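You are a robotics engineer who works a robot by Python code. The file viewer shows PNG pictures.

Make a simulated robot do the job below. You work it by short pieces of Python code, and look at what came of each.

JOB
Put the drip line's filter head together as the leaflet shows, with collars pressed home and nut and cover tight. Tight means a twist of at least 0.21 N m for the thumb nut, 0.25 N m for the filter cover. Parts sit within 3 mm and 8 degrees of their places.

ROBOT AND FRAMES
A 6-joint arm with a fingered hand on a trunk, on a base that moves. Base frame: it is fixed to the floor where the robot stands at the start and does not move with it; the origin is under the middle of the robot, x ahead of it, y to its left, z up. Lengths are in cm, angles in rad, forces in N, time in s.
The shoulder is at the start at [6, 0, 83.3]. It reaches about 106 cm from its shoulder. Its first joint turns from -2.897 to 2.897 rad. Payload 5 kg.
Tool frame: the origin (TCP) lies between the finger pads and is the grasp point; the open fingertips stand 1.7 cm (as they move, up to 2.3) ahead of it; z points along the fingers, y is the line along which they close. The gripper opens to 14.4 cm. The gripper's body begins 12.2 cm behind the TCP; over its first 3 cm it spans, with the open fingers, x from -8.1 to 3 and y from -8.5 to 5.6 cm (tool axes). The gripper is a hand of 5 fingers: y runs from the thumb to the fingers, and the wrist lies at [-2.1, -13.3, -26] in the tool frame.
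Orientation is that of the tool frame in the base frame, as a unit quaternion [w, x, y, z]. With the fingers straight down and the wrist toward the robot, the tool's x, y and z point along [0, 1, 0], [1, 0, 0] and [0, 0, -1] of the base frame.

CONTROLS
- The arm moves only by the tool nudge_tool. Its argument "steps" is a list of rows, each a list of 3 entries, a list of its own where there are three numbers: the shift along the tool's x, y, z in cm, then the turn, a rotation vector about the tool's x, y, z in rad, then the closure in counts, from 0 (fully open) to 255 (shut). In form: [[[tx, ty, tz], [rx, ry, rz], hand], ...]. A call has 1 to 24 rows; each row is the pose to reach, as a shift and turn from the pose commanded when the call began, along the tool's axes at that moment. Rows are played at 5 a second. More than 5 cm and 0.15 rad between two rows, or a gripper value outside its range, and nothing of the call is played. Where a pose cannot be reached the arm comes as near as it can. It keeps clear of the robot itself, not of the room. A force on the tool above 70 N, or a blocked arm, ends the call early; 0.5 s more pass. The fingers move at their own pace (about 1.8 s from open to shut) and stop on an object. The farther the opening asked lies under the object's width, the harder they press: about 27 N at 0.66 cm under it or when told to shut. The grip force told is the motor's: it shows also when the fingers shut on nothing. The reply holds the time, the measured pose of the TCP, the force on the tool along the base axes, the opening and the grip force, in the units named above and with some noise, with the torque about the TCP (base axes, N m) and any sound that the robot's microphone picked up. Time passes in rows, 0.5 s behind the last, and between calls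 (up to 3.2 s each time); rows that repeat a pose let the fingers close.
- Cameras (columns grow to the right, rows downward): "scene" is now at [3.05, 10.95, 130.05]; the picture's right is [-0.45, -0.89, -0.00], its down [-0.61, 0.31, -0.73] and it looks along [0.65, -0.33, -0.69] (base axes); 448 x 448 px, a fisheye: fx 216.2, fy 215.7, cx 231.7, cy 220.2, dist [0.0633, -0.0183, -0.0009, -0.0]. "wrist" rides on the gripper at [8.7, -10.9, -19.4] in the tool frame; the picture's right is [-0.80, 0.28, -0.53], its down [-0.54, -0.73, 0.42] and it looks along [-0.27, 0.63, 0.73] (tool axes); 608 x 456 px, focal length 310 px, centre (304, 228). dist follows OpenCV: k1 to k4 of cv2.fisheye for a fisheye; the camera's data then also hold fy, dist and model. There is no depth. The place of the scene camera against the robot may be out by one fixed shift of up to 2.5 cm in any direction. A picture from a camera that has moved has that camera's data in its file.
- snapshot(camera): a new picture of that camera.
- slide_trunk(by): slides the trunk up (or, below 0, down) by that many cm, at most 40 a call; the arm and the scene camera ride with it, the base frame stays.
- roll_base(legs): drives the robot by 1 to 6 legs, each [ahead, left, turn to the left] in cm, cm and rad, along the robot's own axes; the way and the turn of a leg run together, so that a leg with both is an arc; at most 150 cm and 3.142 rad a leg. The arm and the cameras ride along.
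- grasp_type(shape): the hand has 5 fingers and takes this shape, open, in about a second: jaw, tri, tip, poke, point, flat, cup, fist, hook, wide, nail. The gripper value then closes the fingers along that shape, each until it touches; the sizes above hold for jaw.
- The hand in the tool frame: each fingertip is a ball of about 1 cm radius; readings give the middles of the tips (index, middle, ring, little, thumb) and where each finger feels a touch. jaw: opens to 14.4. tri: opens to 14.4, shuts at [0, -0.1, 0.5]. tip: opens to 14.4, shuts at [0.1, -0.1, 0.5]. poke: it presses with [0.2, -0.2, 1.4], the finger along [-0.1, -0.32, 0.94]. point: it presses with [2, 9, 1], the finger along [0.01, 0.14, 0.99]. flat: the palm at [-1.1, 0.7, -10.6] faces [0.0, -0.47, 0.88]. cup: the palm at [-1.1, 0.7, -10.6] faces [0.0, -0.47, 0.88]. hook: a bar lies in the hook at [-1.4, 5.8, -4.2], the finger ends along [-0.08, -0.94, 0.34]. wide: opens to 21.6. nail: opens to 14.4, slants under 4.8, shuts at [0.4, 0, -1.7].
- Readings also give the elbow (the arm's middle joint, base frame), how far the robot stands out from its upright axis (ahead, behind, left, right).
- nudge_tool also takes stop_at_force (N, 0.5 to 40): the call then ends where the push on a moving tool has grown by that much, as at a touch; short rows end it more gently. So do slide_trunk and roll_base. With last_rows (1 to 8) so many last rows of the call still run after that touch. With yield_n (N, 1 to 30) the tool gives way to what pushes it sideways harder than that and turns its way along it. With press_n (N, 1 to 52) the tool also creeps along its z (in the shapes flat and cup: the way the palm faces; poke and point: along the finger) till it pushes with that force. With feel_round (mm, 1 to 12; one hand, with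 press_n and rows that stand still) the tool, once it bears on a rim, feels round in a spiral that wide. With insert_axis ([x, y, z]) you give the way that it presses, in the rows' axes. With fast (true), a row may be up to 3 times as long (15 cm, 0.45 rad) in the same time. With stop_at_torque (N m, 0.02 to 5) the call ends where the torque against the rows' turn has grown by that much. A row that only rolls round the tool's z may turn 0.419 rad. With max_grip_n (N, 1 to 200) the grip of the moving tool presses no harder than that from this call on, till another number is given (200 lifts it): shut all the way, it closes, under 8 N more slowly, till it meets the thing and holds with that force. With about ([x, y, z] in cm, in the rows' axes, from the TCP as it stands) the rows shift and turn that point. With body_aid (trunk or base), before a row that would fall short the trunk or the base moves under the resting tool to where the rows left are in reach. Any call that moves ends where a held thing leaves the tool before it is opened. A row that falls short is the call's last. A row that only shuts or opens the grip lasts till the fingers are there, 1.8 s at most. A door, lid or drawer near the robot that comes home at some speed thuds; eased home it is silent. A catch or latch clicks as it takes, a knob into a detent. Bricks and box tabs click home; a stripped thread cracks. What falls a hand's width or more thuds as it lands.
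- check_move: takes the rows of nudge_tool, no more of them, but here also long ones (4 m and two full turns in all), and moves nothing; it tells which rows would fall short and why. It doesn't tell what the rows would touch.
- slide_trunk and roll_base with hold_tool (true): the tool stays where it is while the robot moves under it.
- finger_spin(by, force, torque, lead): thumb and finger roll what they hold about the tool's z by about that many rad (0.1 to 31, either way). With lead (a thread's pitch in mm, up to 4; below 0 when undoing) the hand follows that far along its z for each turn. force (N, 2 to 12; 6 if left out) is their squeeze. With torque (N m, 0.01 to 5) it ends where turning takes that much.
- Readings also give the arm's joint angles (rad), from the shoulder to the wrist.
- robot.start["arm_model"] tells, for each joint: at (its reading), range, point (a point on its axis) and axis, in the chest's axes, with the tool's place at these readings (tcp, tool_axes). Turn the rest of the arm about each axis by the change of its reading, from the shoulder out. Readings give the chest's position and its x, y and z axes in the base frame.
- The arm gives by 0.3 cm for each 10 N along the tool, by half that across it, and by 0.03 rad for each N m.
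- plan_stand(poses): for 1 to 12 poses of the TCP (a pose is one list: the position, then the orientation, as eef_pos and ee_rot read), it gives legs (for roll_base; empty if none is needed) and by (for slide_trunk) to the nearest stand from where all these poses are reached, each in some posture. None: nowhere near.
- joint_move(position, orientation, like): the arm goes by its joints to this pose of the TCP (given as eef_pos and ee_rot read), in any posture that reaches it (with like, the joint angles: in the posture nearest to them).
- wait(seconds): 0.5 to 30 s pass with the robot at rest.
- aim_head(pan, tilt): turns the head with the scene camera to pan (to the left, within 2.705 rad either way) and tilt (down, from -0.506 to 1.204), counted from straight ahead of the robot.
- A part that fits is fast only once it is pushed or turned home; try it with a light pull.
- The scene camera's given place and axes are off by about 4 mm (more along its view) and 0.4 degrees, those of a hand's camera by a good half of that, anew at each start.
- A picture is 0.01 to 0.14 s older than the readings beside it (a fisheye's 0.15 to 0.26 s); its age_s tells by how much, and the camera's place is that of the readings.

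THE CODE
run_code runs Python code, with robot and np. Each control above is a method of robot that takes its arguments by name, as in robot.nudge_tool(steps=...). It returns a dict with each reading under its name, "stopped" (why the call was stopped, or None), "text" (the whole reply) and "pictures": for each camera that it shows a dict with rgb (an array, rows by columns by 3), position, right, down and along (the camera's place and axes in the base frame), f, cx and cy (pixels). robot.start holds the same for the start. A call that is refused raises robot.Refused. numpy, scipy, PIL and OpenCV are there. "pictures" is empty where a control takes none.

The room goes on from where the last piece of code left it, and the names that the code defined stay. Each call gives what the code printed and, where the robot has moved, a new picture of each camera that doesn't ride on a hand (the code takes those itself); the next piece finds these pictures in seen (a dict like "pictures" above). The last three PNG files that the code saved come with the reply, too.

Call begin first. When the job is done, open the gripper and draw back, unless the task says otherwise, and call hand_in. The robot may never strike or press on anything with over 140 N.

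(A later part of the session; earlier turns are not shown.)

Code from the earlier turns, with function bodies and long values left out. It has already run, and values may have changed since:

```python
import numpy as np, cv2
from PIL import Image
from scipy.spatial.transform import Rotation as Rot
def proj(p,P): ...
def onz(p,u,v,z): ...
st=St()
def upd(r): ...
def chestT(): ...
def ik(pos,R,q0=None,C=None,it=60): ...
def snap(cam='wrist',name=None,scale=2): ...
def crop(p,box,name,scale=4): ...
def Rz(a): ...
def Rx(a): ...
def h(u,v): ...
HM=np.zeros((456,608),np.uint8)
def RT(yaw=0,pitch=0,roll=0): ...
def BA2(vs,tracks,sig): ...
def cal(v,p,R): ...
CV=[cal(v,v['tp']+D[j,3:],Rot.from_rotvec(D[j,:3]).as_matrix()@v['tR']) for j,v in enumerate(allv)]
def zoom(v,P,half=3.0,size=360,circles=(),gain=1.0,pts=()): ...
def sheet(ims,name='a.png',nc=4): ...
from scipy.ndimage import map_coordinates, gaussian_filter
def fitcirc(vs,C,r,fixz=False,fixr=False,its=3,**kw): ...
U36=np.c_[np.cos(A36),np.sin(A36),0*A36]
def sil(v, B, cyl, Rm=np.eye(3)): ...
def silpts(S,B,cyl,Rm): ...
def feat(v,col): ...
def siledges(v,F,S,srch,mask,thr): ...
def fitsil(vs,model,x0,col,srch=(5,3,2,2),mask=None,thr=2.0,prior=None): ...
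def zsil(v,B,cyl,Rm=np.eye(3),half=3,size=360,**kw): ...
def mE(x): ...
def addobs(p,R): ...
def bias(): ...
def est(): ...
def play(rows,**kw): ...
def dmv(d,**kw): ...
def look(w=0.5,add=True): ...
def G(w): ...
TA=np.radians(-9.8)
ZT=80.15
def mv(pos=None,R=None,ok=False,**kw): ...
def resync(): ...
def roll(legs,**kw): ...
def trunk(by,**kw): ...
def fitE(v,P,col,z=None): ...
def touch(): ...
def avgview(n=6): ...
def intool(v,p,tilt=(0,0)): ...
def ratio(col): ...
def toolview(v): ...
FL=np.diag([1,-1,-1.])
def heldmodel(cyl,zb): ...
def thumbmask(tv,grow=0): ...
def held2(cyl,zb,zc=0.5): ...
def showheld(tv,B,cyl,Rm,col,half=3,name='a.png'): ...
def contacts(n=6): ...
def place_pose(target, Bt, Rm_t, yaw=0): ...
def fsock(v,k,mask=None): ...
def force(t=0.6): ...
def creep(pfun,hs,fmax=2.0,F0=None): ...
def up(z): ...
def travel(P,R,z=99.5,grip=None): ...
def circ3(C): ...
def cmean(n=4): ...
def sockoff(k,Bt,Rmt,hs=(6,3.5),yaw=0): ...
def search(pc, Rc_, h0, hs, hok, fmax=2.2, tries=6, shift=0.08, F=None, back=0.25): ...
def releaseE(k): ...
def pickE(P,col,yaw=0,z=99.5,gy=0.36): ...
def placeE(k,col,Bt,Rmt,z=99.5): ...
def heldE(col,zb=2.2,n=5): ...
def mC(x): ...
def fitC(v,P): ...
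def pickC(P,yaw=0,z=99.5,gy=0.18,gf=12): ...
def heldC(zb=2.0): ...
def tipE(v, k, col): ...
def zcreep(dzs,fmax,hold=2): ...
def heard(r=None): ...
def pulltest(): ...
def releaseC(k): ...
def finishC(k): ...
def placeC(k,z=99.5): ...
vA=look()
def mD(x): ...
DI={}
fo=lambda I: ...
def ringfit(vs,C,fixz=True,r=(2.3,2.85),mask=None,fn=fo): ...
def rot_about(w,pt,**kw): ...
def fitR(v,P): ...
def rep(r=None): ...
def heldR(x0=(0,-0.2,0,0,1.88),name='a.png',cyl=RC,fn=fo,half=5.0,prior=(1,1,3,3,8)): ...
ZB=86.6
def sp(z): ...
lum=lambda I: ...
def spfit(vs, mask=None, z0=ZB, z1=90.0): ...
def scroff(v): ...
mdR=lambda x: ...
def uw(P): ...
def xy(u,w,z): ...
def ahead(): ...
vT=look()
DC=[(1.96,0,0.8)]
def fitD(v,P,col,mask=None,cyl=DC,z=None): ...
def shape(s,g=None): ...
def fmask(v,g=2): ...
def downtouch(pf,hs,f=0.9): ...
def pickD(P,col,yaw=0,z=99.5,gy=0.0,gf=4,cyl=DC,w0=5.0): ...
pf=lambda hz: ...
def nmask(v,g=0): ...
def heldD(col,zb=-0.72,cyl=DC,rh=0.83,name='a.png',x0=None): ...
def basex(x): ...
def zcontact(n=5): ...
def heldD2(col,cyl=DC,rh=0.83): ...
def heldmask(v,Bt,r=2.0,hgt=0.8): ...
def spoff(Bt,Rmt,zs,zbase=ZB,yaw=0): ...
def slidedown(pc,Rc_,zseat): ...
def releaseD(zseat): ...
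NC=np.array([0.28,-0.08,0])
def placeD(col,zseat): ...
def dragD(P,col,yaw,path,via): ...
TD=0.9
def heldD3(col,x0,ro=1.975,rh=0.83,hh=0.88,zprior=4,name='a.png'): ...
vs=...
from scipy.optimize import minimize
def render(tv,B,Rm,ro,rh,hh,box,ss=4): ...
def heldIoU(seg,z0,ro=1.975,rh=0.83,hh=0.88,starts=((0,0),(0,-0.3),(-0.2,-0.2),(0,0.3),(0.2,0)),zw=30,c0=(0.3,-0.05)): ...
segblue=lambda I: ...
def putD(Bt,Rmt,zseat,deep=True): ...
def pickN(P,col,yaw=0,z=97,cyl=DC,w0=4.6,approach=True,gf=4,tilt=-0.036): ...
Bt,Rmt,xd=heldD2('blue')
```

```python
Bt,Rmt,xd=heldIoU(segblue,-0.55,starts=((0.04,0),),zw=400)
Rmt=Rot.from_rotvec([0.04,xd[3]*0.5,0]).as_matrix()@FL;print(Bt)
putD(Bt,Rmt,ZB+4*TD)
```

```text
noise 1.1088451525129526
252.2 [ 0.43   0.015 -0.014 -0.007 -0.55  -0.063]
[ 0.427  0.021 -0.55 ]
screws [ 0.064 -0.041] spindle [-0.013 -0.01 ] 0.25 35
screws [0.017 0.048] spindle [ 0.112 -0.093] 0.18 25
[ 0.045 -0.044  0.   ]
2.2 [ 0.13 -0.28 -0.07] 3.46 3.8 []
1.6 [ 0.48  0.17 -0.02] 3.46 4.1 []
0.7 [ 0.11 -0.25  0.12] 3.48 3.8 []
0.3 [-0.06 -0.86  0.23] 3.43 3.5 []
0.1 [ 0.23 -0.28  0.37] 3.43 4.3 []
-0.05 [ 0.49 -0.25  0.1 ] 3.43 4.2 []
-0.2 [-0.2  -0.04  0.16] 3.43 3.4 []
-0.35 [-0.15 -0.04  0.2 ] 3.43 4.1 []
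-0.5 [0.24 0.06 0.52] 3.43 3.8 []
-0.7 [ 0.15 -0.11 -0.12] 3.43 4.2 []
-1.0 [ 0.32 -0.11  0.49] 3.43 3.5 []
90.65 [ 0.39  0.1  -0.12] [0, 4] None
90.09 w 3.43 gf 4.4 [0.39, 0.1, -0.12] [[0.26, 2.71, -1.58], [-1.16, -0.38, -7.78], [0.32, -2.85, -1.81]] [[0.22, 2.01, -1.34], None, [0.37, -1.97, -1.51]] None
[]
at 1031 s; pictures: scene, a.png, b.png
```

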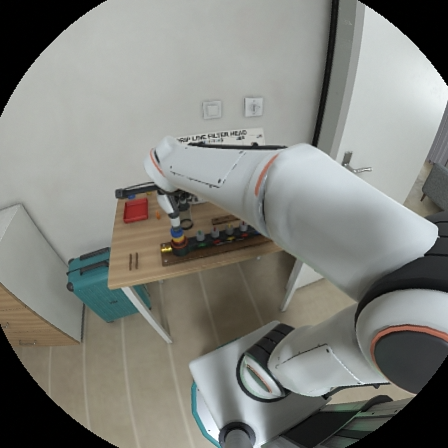

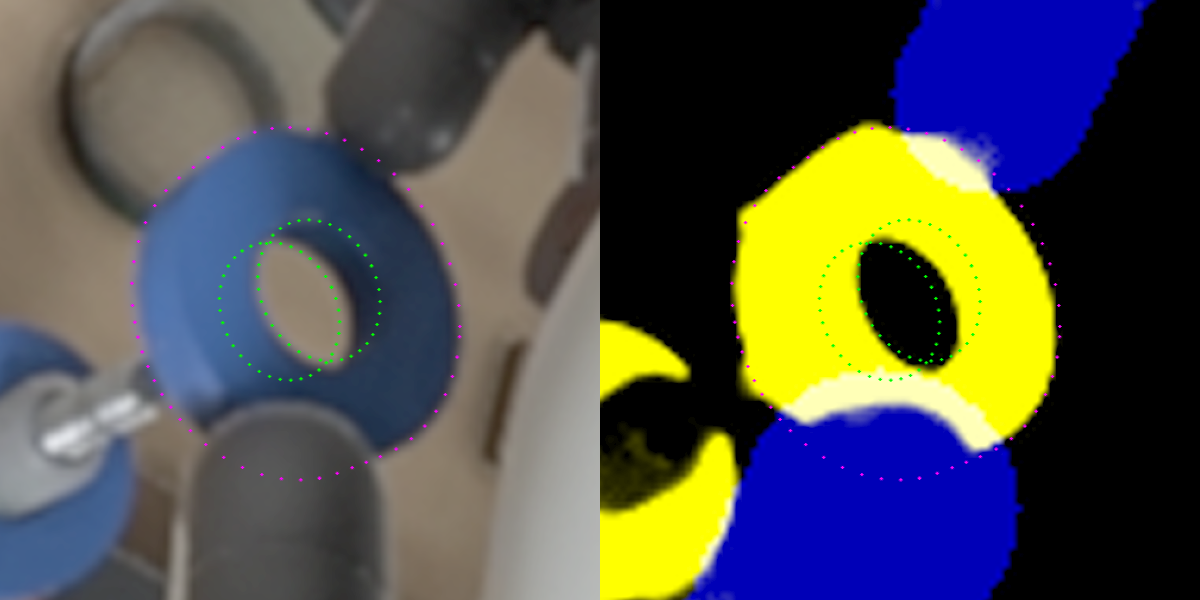

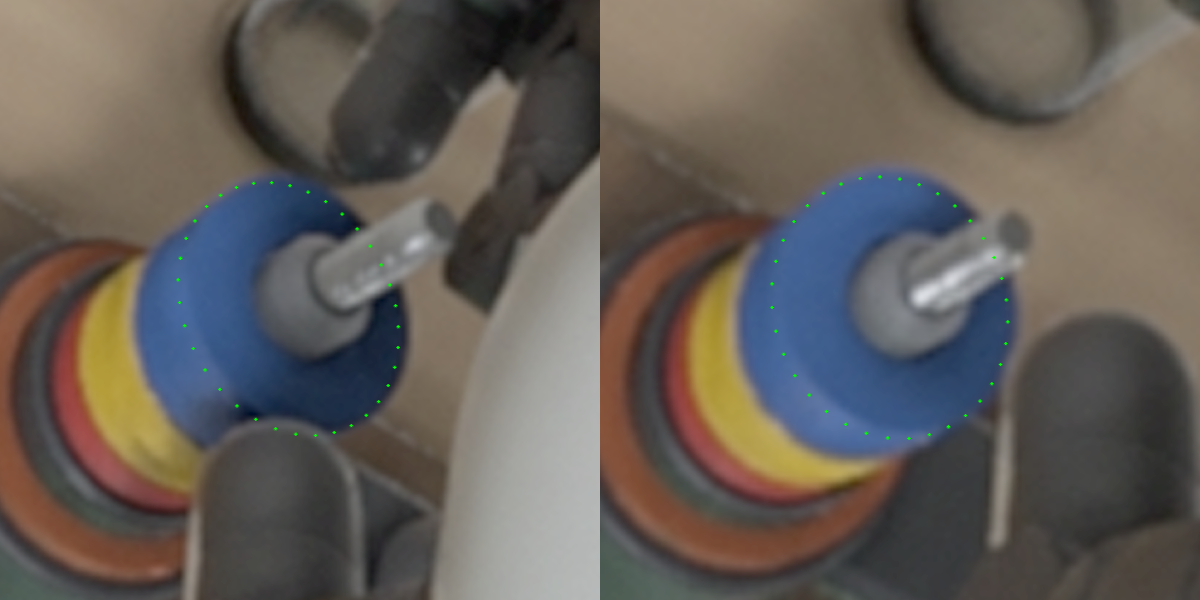

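```python
up(98);mv(xy(64,26,97),RT(0));basex(5)
for yw in(-50,-58,-64,-70,-76):
    mv(R=RT(yw+9.8+np.degrees(st.r['robot x, y, heading'][2])),hold=1);print(yw,round(ahead(),1),st.r['joint angles'])
for P_ in(xy(88.5,35.4,79.4),xy(86,35.4,79.4),xy(88.1,26.4,79.4)): print(ik(P_,RT(-65)))
FT=np.array([1.97,8.84,0.07])
for yw in(-20,-40): print(ik(xy(88.5,35.4,81.4)-RT(yw)@FT,RT(yw)))
print(st.r['robot x, y, heading'],st.r['stands out'])
```

```text
[4.99, -0.18, -0.005] None [67.53, 14.62, 97.08]
-50 6.7 [-0.468, 0.206, 0.0, 1.606, -1.093, 1.47, 1.117]
-58 5.8 [-0.48, 0.253, 0.0, 1.543, -1.14, 1.599, 1.18]
-64 5.3 [-0.487, 0.297, 0.0, 1.487, -1.176, 1.707, 1.211]
-70 5.9 [-0.485, 0.344, 0.0, 1.424, -1.204, 1.812, 1.23]
-76 7.4 [-0.485, 0.386, 0.0, 1.361, -1.239, 1.918, 1.253]
(array([-0.397,  1.426,  0.   ,  0.035, -1.291,  2.068,  0.954]), 6.08697176983124)
(array([-0.414,  1.263,  0.   ,  0.335, -1.233,  1.942,  1.101]), 4.386963356072769)
(array([-0.302,  1.259,  0.   ,  0.335, -1.232,  1.886,  1.021]), 2.0710684431755575)
(array([-0.42 ,  0.749,  0.   ,  1.183, -0.949,  1.061,  0.992]), 0.0002589073733976682)
(array([-0.484,  1.01 ,  0.   ,  0.731, -1.11 ,  1.55 ,  1.044]), 0.008356244229584867)
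[4.98, -0.18, -0.005] [70.0, 31.9, 32.7, 31.9]
at 1042 s; pictures: scene
```

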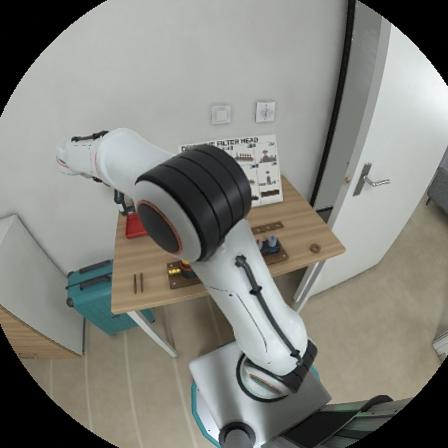

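```python
mv(R=RT(-64))
r=upd(robot.aim_head(pan=0.45,tilt=1.15));s=snap('scene','a.png',3);print({a:b for a,b in s.items() if a!='rgb'})
C=chestT();C[:3,3]+=[4,18,0]
for P_ in(xy(88.5,35.4,79.4),xy(88.5,35.4,90),xy(88.1,26.4,79.4)): print(ik(P_,RT(-64),C=C))
```

```text
{'position': array([  5.49,  18.77, 138.55]), 'right': array([ 0.433, -0.901,  0.001]), 'down': array([-0.823, -0.396, -0.407]), 'along': array([ 0.367,  0.176, -0.913]), 'f': 216.2, 'cx': 231.7, 'cy': 220.2, 'fy': 215.7, 'dist': array([ 0.063, -0.018, -0.001, -0.   ]), 'model': 'fisheye', 'age_s': 0.187}
(array([-0.191,  1.057,  0.   ,  0.697, -1.147,  1.634,  1.119]), 0.0015434295957173594)
(array([-0.191,  1.121,  0.   ,  0.324, -1.29 ,  1.973,  0.773]), 0.00882926926090187)
(array([-0.073,  0.911,  0.   ,  0.958, -1.089,  1.429,  1.18 ]), 0.011976498135834157)
at 1044 s; pictures: scene, a.png
```

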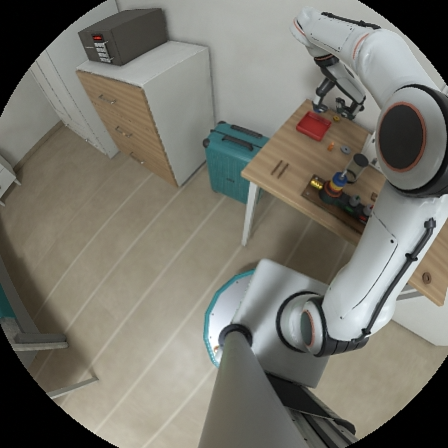

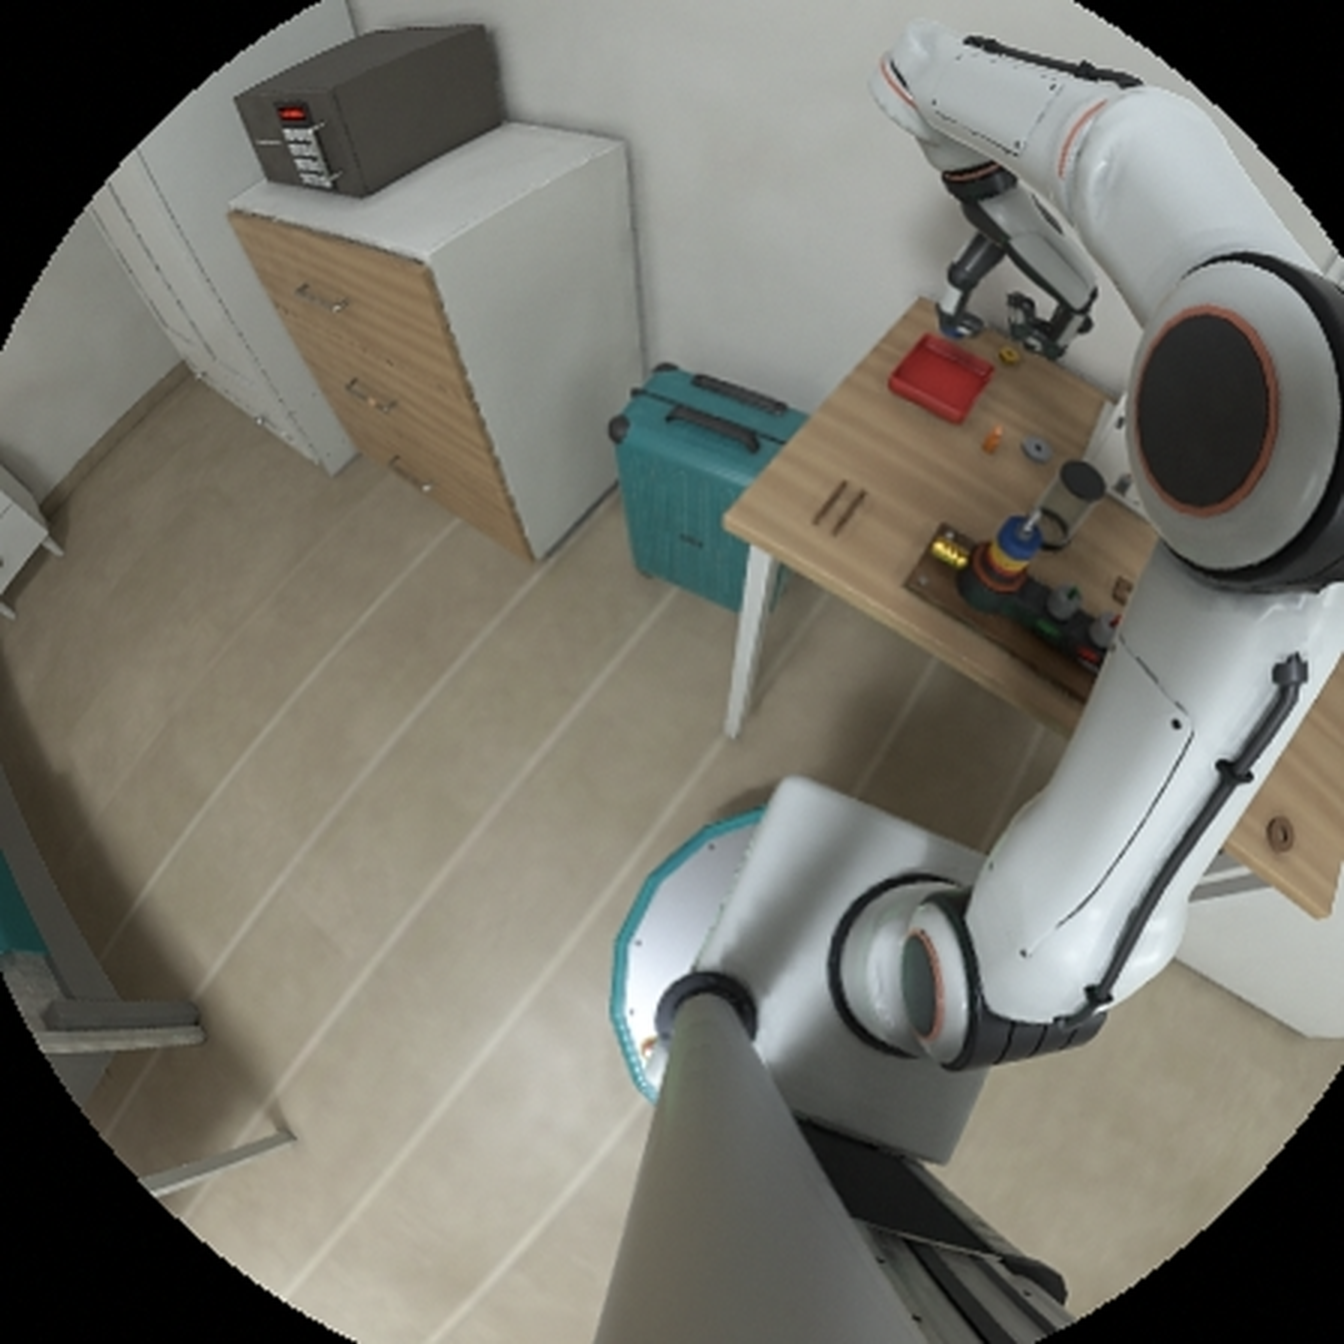

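```python
print('leg',onz(s,245,245,0))
def baseto(x,y):
    b=st.r['robot x, y, heading'];d=Rz(-b[2])@[x-b[0],y-b[1],0]
    r=roll([[d[0],d[1],-b[2]]],hold_tool=True);assert not r['stopped']
baseto(10,16);upd(robot.aim_head(pan=-0.2,tilt=0.8))
R=RT(-64)
mv(xy(80,35.4,88),R);mv(xy(88.2,35.4,85.5),R,step=1,stop_at_force=3);print(st.r['stands out'],st.r['joint angles'],st.r['ft_force'])
pickN(DI['blueC'][0],'blue',yaw=-64,approach=False)
Bt,Rmt,xd=heldIoU(segblue,-0.55,starts=((0.04,0),),zw=400)
```

```text
leg [48.576 29.514  0.   ]
[10.04, 16.17, 0.003] None [67.53, 14.53, 97.14]
[89.8, 31.9, 31.9, 31.9] [-0.215, 0.984, 0.0, 0.677, -1.189, 1.754, 1.033] [-0.3, -0.3, 0.1]
[93.281 19.879] 0.2 79
[93.287 19.916] 0.26 83
touch at -0.8 [-0.22 -0.2   2.23] [[0.63, 2.75, -0.56], None, None, None, [0.18, -3.47, -0.73]]
79.37 w 3.6 gf 3.4 [-0.26, 0.32, 2.2] [[0.33, 2.81, -1.6], [-1.2, -0.62, -7.39], [0.18, -3.0, -1.84]] [[0.26, 1.92, -1.4], None, [0.36, -2.4, -1.3]] None
79.66 w 3.58 gf 3.7 [-0.03, -0.02, -0.32] [[0.33, 2.81, -1.6], [-1.18, -0.54, -7.77], [0.18, -3.0, -1.84]] [[0.33, 1.87, -1.41], None, [0.33, -2.12, -1.62]] None
81.17 w 3.58 gf 4.1 [-0.15, -0.12, -0.08] [[0.33, 2.81, -1.6], [-1.18, -0.54, -7.77], [0.18, -3.0, -1.84]] [[0.32, 1.93, -1.42], None, [0.42, -2.07, -1.65]] None
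noise 3.302780322164726
43.1 [ 0.322 -0.003 -0.013 -0.018 -0.58  -0.061]
at 1070 s; pictures: scene, a.png
```

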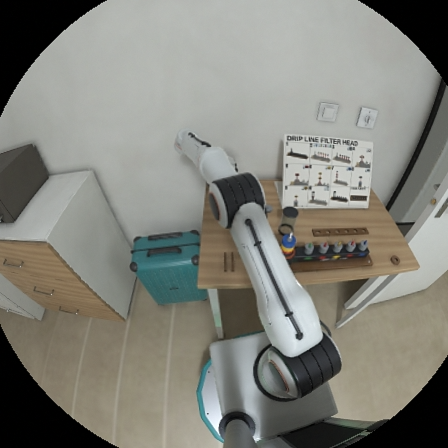

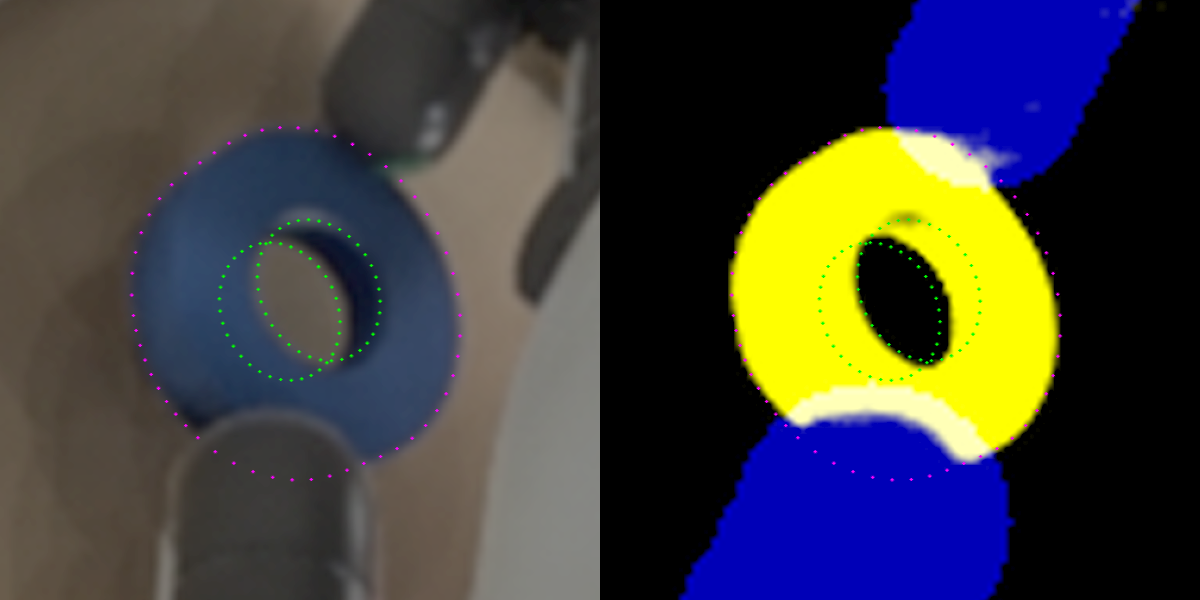

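```python
mv(xy(86.5,35.4,85),step=1.5);mv(xy(76,33,88),step=2);mv(xy(64,26,97.4),RT(0),step=2,rstep=0.08);baseto(-4,14);rep()
mv(*place_pose(sp(98),np.array([0.35,-0.05,-0.65]),FL),step=2)
m_=zcontact();Bt,Rmt,xd=heldIoU(segblue,m_[:,2].mean()+0.88,starts=((0.04,0),),zw=400)
assert np.abs(xd[2:4]).max()<0.1
Rmt=Rot.from_rotvec([0.04,xd[3]*0.5,0]).as_matrix()@FL;print(Bt)
def spoff(Bt,Rmt,zs,zbase=ZB,yaw=0):
    o=[]
    for z in zs:
        mv(*place_pose(sp(z),Bt,Rmt,yaw),step=1.5);v=look();s=scroff(v)
        print('screws',s);o.append(np.mean(s,0)-[0.02,0.05])
    return np.r_[np.mean(o,0),0],v
putD(Bt,Rmt,ZB+5*TD)
```

```text
[-4.15, 14.14, -0.0] None [67.3, 14.64, 97.28]
97.28 w 3.58 gf 4.2 None [[0.33, 2.81, -1.6], [-1.18, -0.54, -7.77], [0.21, -3.01, -1.79]] [[0.24, 1.93, -1.42], None, [0.37, -2.09, -1.44]] None
contacts [ 0.296  1.912 -1.308  0.392 -2.086 -1.382]
noise 3.0466722309516516
331.8 [ 0.413 -0.063 -0.025 -0.007 -0.485 -0.065]
[ 0.409 -0.052 -0.485]
screws [array([0.194, 0.075]), array([0.176, 0.084])]
screws [array([0.164, 0.125]), array([0.124, 0.154])]
[0.145 0.059 0.   ]
2.2 [-0.53  0.23 -0.59] 3.37 3.9 []
1.6 [ 0.05  0.16 -0.67] 3.37 3.9 []
0.7 [-0.09 -0.24  0.01] 3.37 3.4 []
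0.3 [ 0.42 -0.15  0.4 ] 3.37 3.2 []
0.1 [ 0.63 -0.16  0.5 ] 3.37 2.5 []
-0.05 [ 0.34 -0.53 -0.46] 3.37 3.1 []
-0.2 [-0.07 -0.34  0.43] 3.37 2.8 []
-0.35 [0.01 0.14 0.24] 3.37 3.0 []
-0.5 [-0.33  0.    0.14] 3.35 3.2 []
91.13 w 3.35 gf 3.2 [-0.42, 0.11, -0.06] [[0.33, 2.81, -1.6], [-1.17, -0.54, -7.6], [0.17, -2.98, -1.82]] [[0.28, 1.98, -1.29], None, [0.32, -2.1, -1.5]] None
[]
at 1101 s; pictures: scene, a.png, b.png
```

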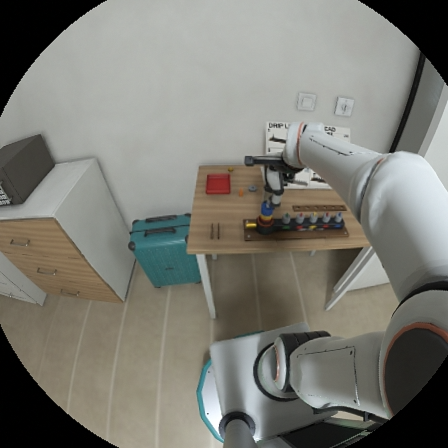

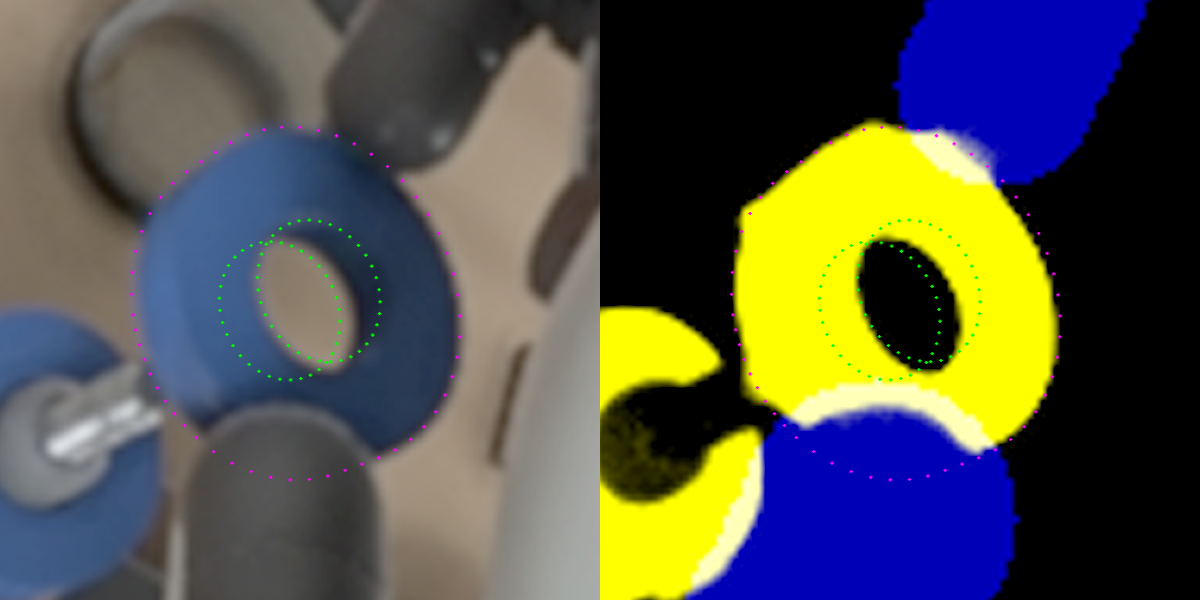

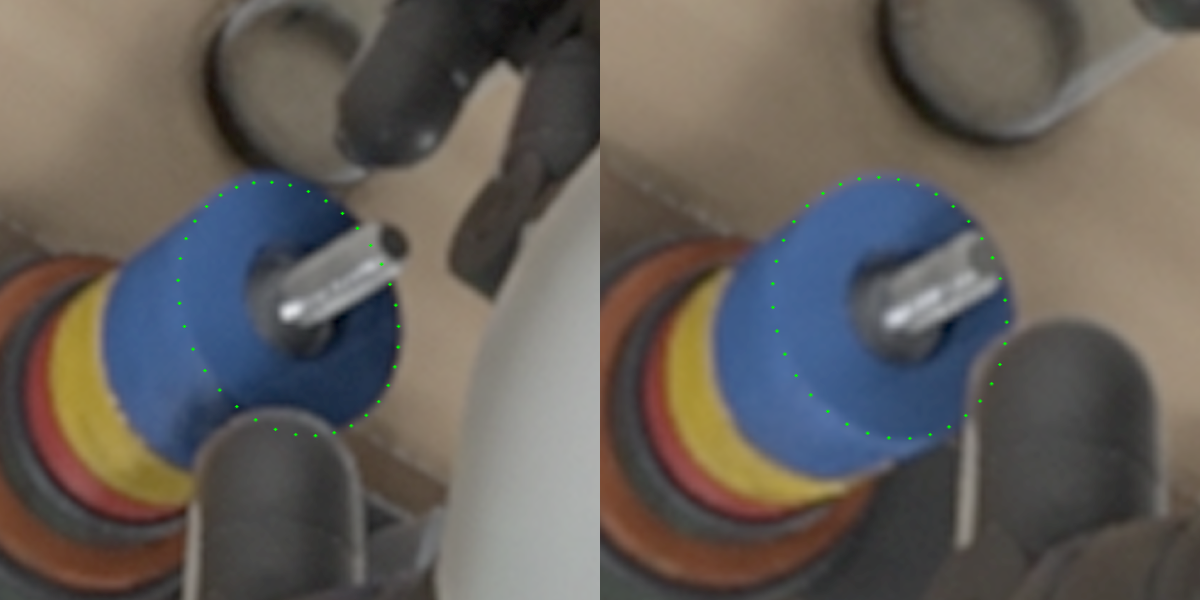

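```python
PC=[(1.95,0,0.55)]
up(99);mv(xy(62,28,99),RT(-45));baseto(7,14);shape('point');upd(robot.wait(seconds=1))
R=RT(-80)@Rx(0.06);FT=np.array([1.97,8.84,0.07]);P=np.array([74.34,4.15,ZT])
for q_ in(P+[0,0,1.5],xy(81,21.3,81.6)): print(ik(q_-R@FT,R))
mv(P+[0,0,14]-R@FT,R);mv(P+[0,0,7]-R@FT,R,step=1.5,stop_at_force=3);v=look()
print(fitD(v,P,'grey',cyl=PC),fitcirc([v],np.r_[P[:2],ZT+0.55],0.45,fixz=True,sign=1,srch=3))
Image.fromarray(v['rgb']).resize((1216,912)).save('a.png')
upd(robot.aim_head(pan=-0.1,tilt=0.65));s=snap('scene');u=proj(s,P).astype(int);crop(s,(u[0]-50,u[1]-60,u[0]+50,u[1]+30),'b.png',10)
```

```text
[6.97, 13.79, -0.001] None [65.86, 17.01, 99.04]
(array([-0.188,  0.483,  0.   ,  1.572, -1.043,  1.503,  1.556]), 0.0001668038191692661)
(array([-0.207,  0.765,  0.   ,  1.121, -1.097,  1.699,  1.395]), 0.008609615712459226)
(array([74.133,  3.859]), 0.57, 43) (array([74.16 ,  4.038, 80.7  ,  0.381]), np.float64(0.03727660958915997), 34)
at 1115 s; pictures: scene, a.png, b.png
```

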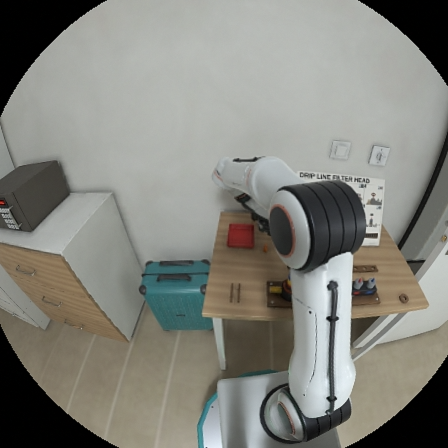

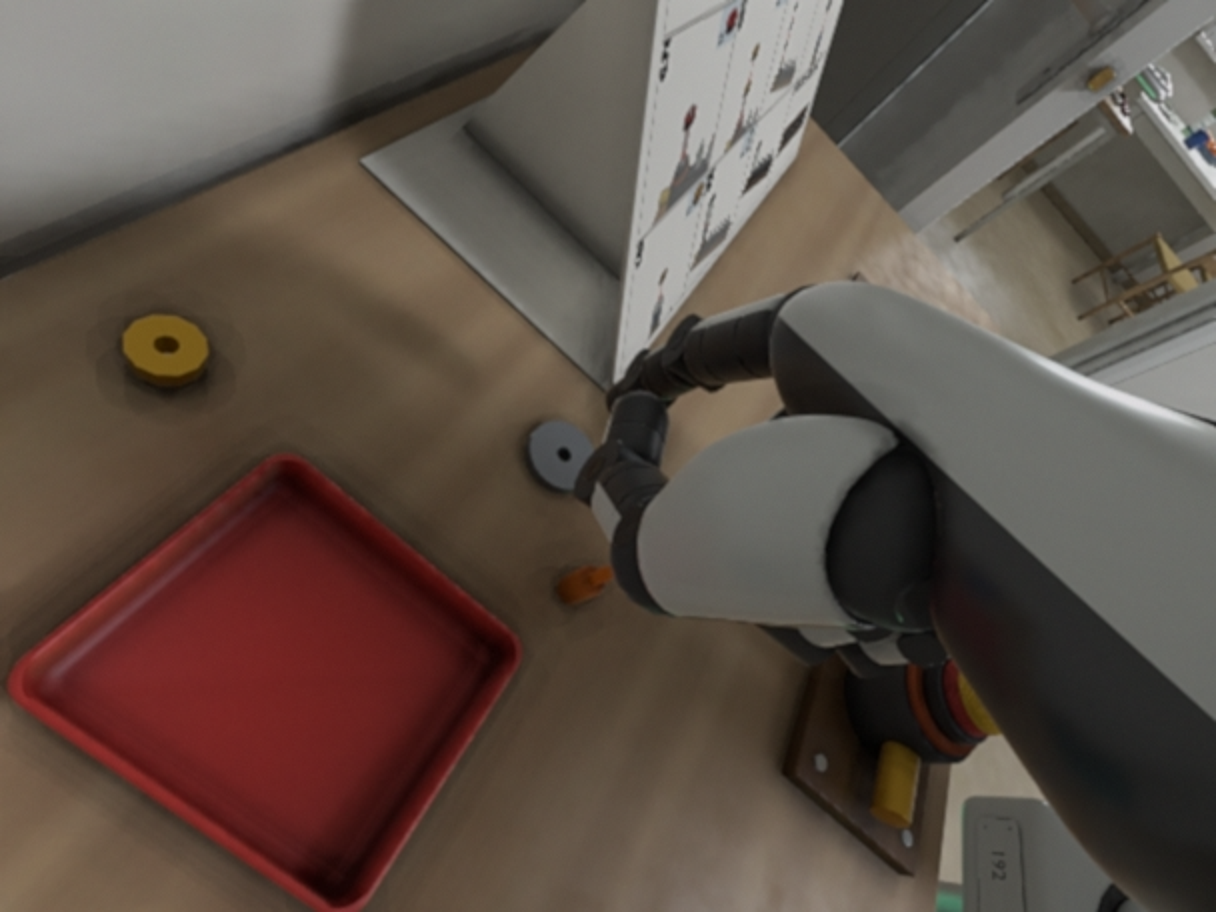

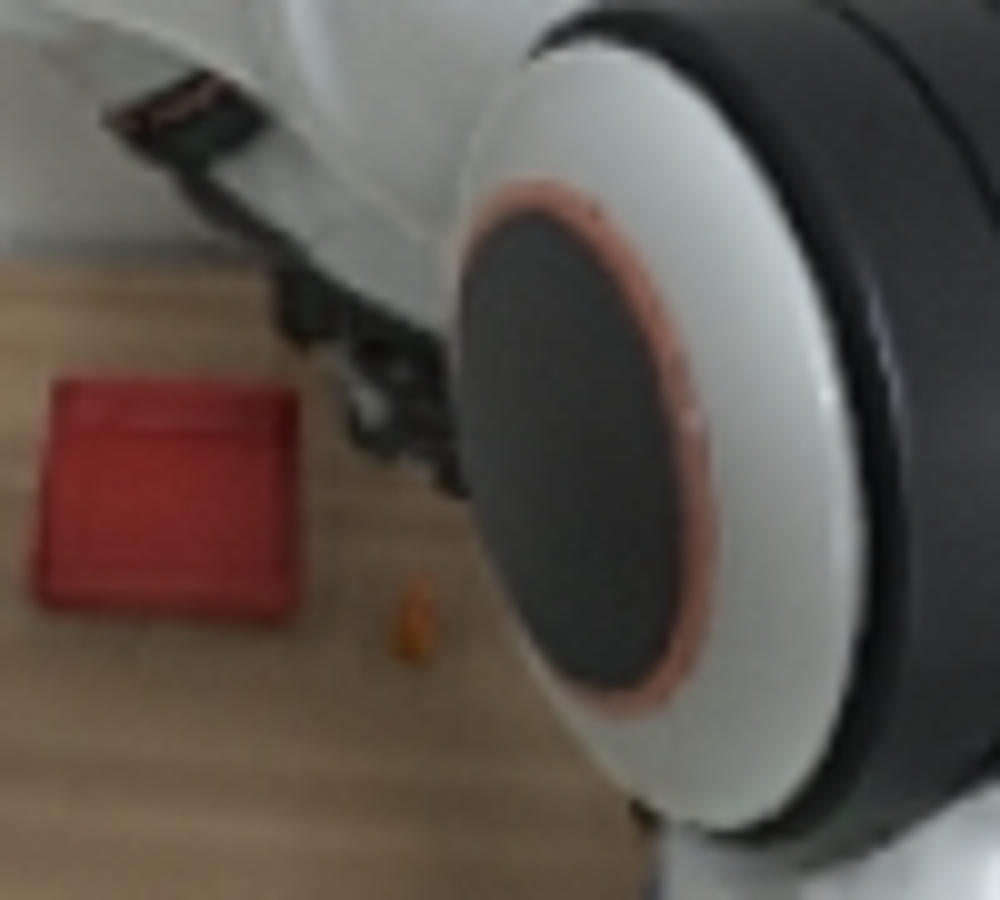

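```python
xh,m,n=fitcirc(CV+[v,vT,vA],np.r_[P[:2],80.65],0.4,sign=1,mask=HM);print(xh,m,n)
xh2,m,n=fitcirc([v],xh[:3],0.4,fixz=True,sign=1,srch=3);print(xh2);P[:2]=(xh[:2]+xh2[:2])/2
mv(P+[0,0,2.6]-R@FT,R,step=0.6,stop_at_force=2)
hz,F=creep(lambda hz:(P+[0,0,hz]-R@FT,R),[2.0,1.7,1.55,1.45,1.35,1.25,1.15],fmax=1.8);print(touch())
for u_,w_ in((74,17.2),(77,18.6),(81,21.3)):
    r=mv(xy(u_,w_,ZT+hz)-R@FT,R,step=0.4,hold=2,stop_at_force=6);print(r.get('mean force'),r.get('touch'))
    if r['mean force'][2]<1.2: hz-=0.05
    if r['mean force'][2]>3.5: hz+=0.05
mv(est()[0]+[0,0,6],step=1);v=look()
Image.fromarray(v['rgb']).resize((1216,912)).save('a.png')
```

```text
[74.173  4.121 80.847  0.387] 0.10282673138664467 621
[74.197  4.141 80.847  0.379]
2.0 [ 0.12  0.11 -0.24] 0.0 0.1 []
1.7 [ 0.26  0.25 -0.46] 0.0 0.0 []
1.55 [ 0.21  0.4  -0.31] 0.0 0.0 []
1.45 [ 0.19  0.09 -0.05] 0.0 0.0 []
1.35 [0.36 0.29 0.45] 0.0 0.0 []
1.25 [0.08 0.33 0.87] 13.62 0.0 []
1.15 [0.47 0.84 3.39] 0.01 0.1 []
['touch: [[2.04, 9.31, 0.8], -, -, -, -]']
[-0.43, -0.12, 3.53] [[1.96, 9.34, 0.84], None, None, None, None]
[-0.21, 0.25, 2.22] [[2.05, 9.34, 0.8], None, None, None, None]
[-0.29, -0.39, 2.49] [[2.14, 9.53, 0.8], None, None, None, None]
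at 1134 s; pictures: scene, a.png
```

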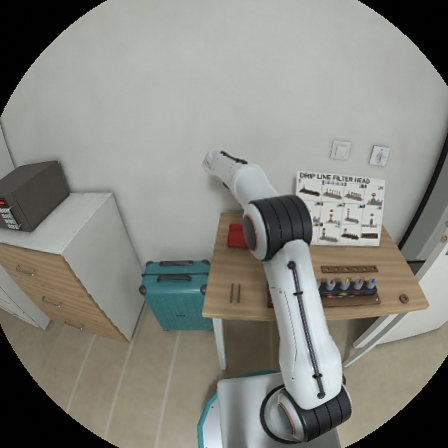

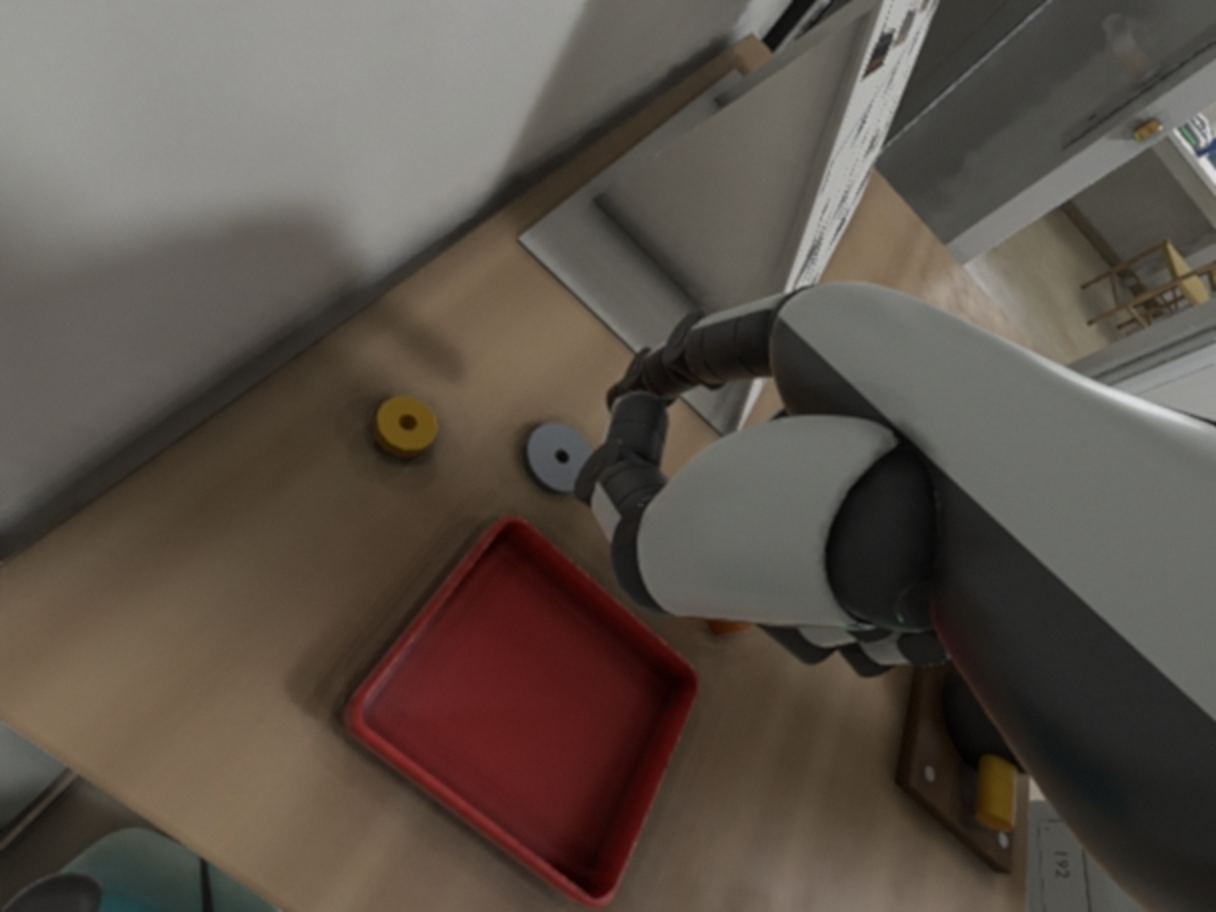

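```python
PC=[(1.95,0,0.7)]
x,m,n=fitcirc([v],xy(81,21.3,80.85),0.4,fixz=True,sign=1,srch=5);print(x,uw(x[:2]));PP=x[:2]
up(93);mv(xy(74,25,93),RT(-10));shape('nail',G(4.6));play([[[0,0,0],[0,0,0],G(4.6)]]*8)
pickN(PP,'grey',yaw=-10,z=90,cyl=PC)
def heldP(hh=0.75,ro=1.97):
    m_=zcontact();zt=m_[:,2].mean()
    tv=toolview(avgview(4));tv['mask']=nmask(tv)
    md=lambda x:(np.array([x[0],x[1],zt+hh]),[(x[4],0,hh)],Rot.from_rotvec([x[2],x[3],0]).as_matrix()@FL)
    x,m,n=fitsil([tv],md,[0.3,-0.05,0.03,0,ro],'grey',prior=(1,1,5,5,5),srch=(4,3,2,2));B,cy,Rm=md(x);top=B+Rm[:,2]*hh
    y,m2,n2=fitcirc([tv],top,0.43,fixz=True,sign=0,srch=2);print('outline',x,m,n,'top',top,'hole',y,m2)
    sheet([zsil(tv,B,cy,Rm,half=3,size=700,gain=1.6,circles=[(top,0.43,Rm),(top,cy[-1][0],Rm)])],'a.png',1);return B,Rm,y[:3]
heldP()
```

```text
[83.347  7.222 80.85   0.38 ] [80.901 21.303  0.   ]
[83.564  7.197] 0.21 57
[83.492  7.184] 0.19 63
touch at -0.8 [-0.79  0.23  2.44] [None, None, None, None, [0.09, -3.43, -0.75]]
79.34 w 3.54 gf 4.3 [0.21, 0.11, 1.77] [[0.32, 2.8, -1.65], [-1.18, -0.55, -7.18], [0.22, -2.88, -1.8]] [[0.36, 1.91, -1.4], None, [0.23, -2.31, -1.2]] None
79.63 w 3.32 gf 3.7 [-0.08, 0.09, -0.37] [[0.31, 2.58, -1.65], [-1.17, -0.46, -7.79], [0.22, -2.88, -1.8]] [[0.37, 1.96, -1.18], None, [0.19, -2.04, -1.36]] None
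81.12 w 3.21 gf 4.3 [0.27, -0.13, -0.19] [[0.31, 2.58, -1.65], [-1.17, -0.46, -7.79], [0.26, -2.91, -1.68]] [[0.43, 1.81, -1.22], None, [0.2, -1.98, -1.23]] None
contacts [ 0.388  1.802 -1.18   0.19  -2.018 -1.296]
noise 2.9300213882599326
outline [ 0.384 -0.056  0.011 -0.009  1.996] 0.11 79 top [ 0.391 -0.048 -1.238] hole [ 0.366 -0.02  -1.238  0.41 ] 0.08559579409493281
at 1163 s; pictures: scene, a.png
```

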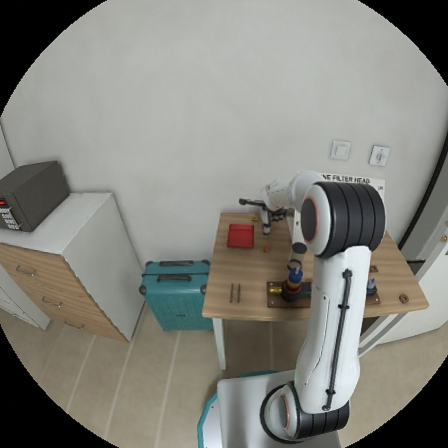

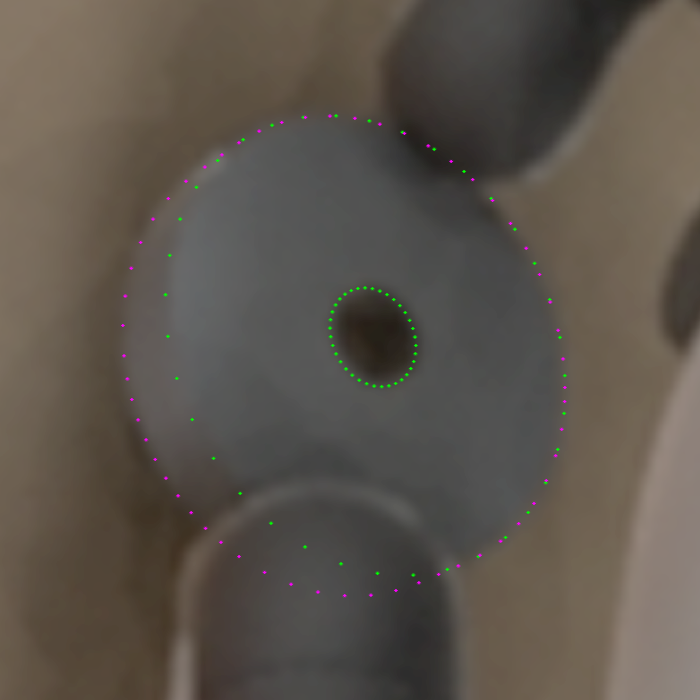

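```python
mv(xy(76,24,88),step=1.5);mv(xy(64,24,97.4),RT(0),step=1.5,rstep=0.05);baseto(-4,14);rep()
mv(*place_pose(sp(99.5),np.array([0.37,-0.03,-0.5]),FL),step=1.5)
Bt,Rmt,top=heldP()
vs=[]
for d in([0,0,99.5],[0,0,98.2],[-1.0,-1.5,97.0],[1.0,-2.5,96.0]):
    mv(*place_pose(sp(0)+d,Bt,FL),step=1.5);v=avgview(3);vs.append(v);print(scroff(v))
sheet([zoom(v,sp(93.5),2.2,450,gain=1.3,circles=[(sp(94.4),0.38),(sp(92.0),0.83)]) for v in vs],'b.png',4)
```

```text
t 1166.7 pos [73.83, 11.59, 92.17] rot [0.01, 0.796, 0.605, 0.005] F [-0.6, 0.5, 1.0] T [0.02, 0.0, -0.03] w 1.98 gf 0.0 q [0.012, 0.099, 0.0, 1.866, -0.473, 0.634, 0.309] stop stopped in row 7: the held thing left the tool; the commanded pose is now the measured one
Traceback (most recent call last):
  File "code98", line 2, in <module>
    mv(xy(76,24,88),step=1.5);mv(xy(64,24,97.4),RT(0),step=1.5,rstep=0.05);baseto(-4,14);rep()
                              ~~^^^^^^^^^^^^^^^^^^^^^^^^^^^^^^^^^^^^^^^^^^
  File "code24", line 7, in mv
    if r['stopped'] and not ok: raise RuntimeError('stopped: '+r['text'])
                                ^^^^^^^^^^^^^^^^^^^^^^^^^^^^^^^^^^^^^^^^^
RuntimeError: stopped: time: 1166.7
eef_pos: [73.83, 11.59, 92.17]
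ee_rot: [0.01, 0.796, 0.605, 0.005]
ft_force: [-0.6, 0.5, 1.0]
ft_torque: [0.02, 0.0, -0.03]
gripper_width: 1.98
grasp_force: 0.0
shape: nail
fingertips: [[0.39, 1.89, -1.58], [-1.22, -0.52, -6.84], [-3.65, -1.04, -7.86], [-5.1, -1.02, -8.82], [0.33, -2.24, -1.7]]
joint angles: [0.012, 0.099, 0.0, 1.866, -0.473, 0.634, 0.309]
elbow: [20.51, 13.81, 130.0]
joints allow a turn about the tool's z of: [2.094, -0.175]
trunk travel left (down, up): [-36.2, 22.8]
robot x, y, heading: [6.96, 13.79, -0.001]
stands out: [74.7, 31.9, 31.9, 31.9]
chest position: [7.06, 13.98, 95.13]
chest axes: [[1.0, -0.0025, -0.0009], [0.0025, 1.0, -0.0003], [0.0009, 0.0003, 1.0]]
head pan, tilt: [-0.098, 0.651]
stopped in row 7: the held thing left the tool; the commanded pose is now the measured one
at 1167 s; pictures: scene
```

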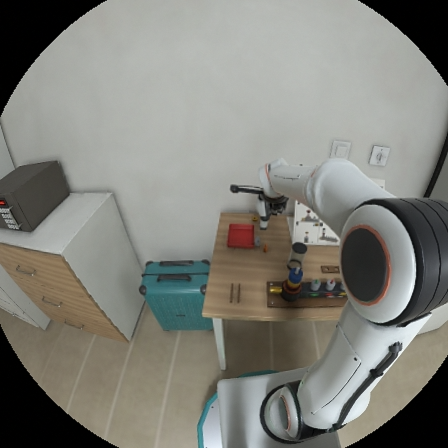

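```python
st.grip=G(2);upd(robot.wait(seconds=1));print(heard())
mv(xy(68,20,93),RT(0),grip=G(4.6));v=look()
Image.fromarray(v['rgb']).resize((1216,912)).save('a.png')
```

```text
[]
at 1170 s; pictures: scene, a.png
```

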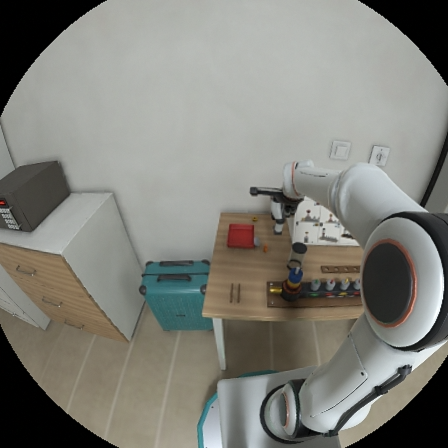

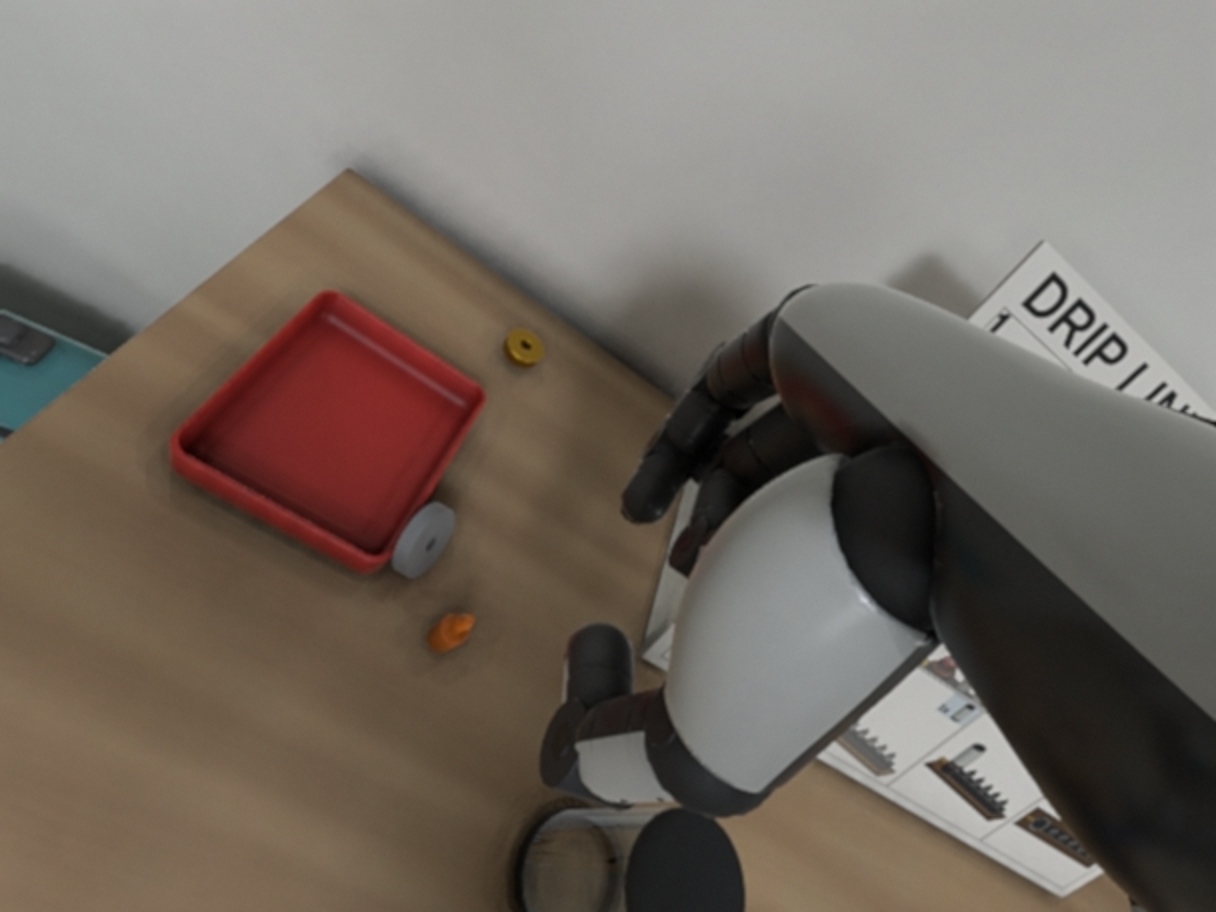

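```python
vs=[v]
for P_,yw in((xy(71,25,90),-40),(xy(68,25,91),20)):
    mv(P_,RT(yw));vs.append(look())
c0=onz(v,*h(426,541),81.8);print(uw(c0))
def mP(x):
    Rm=Rz(TA)@Rot.from_rotvec([x[3],x[4],0]).as_matrix();return np.array(x[:3])-Rm[:,2]*0.36,[(1.98,0,0.72)],Rm
x,m,n=fitsil(vs,mP,[*c0,0.6,0],'grey',srch=(6,5,4,3,2,2));print(uw(x[:3]),x,m,n);XL=x
print('orange',fitsil(vs,mE,[*xy(68.2,22,0)[:2],80.2,0.68,2.05,0.3,3.95],'orange',prior=[.1,.1,30,30,30,30,30]),fitsil(CV,mE,[*xy(68.2,22,0)[:2],80.2,0.68,2.05,0.3,3.95],'orange',mask=HM,prior=[.1,.1,30,30,30,30,30]))
print('tray',[uw(onz(v,*h(*a),82.3)) for a in[(330,293),(485,392),(371,565),(173,441)]])
sheet([zsil(v_,*mP(x),half=5,size=500,gain=1.5) for v_ in vs],'a.png',3)
```

```text
[71.429 25.541 81.8  ]
[71.33  25.721 82.115] [74.667 13.205 82.115  1.067 -0.256] 0.29 220
orange (array([70.729, 10.403, 80.201,  0.694,  2.056,  0.288,  3.943]), 0.36, 165) (array([70.584, 10.364, 80.28 ,  0.694,  2.049,  0.3  ,  3.796]), 0.15, 990)
tray [array([81.467, 37.267, 82.3  ]), array([81.656, 26.984, 82.3  ]), array([68.709, 27.305, 82.3  ]), array([69.367, 37.503, 82.3  ])]
at 1175 s; pictures: scene, a.png
```

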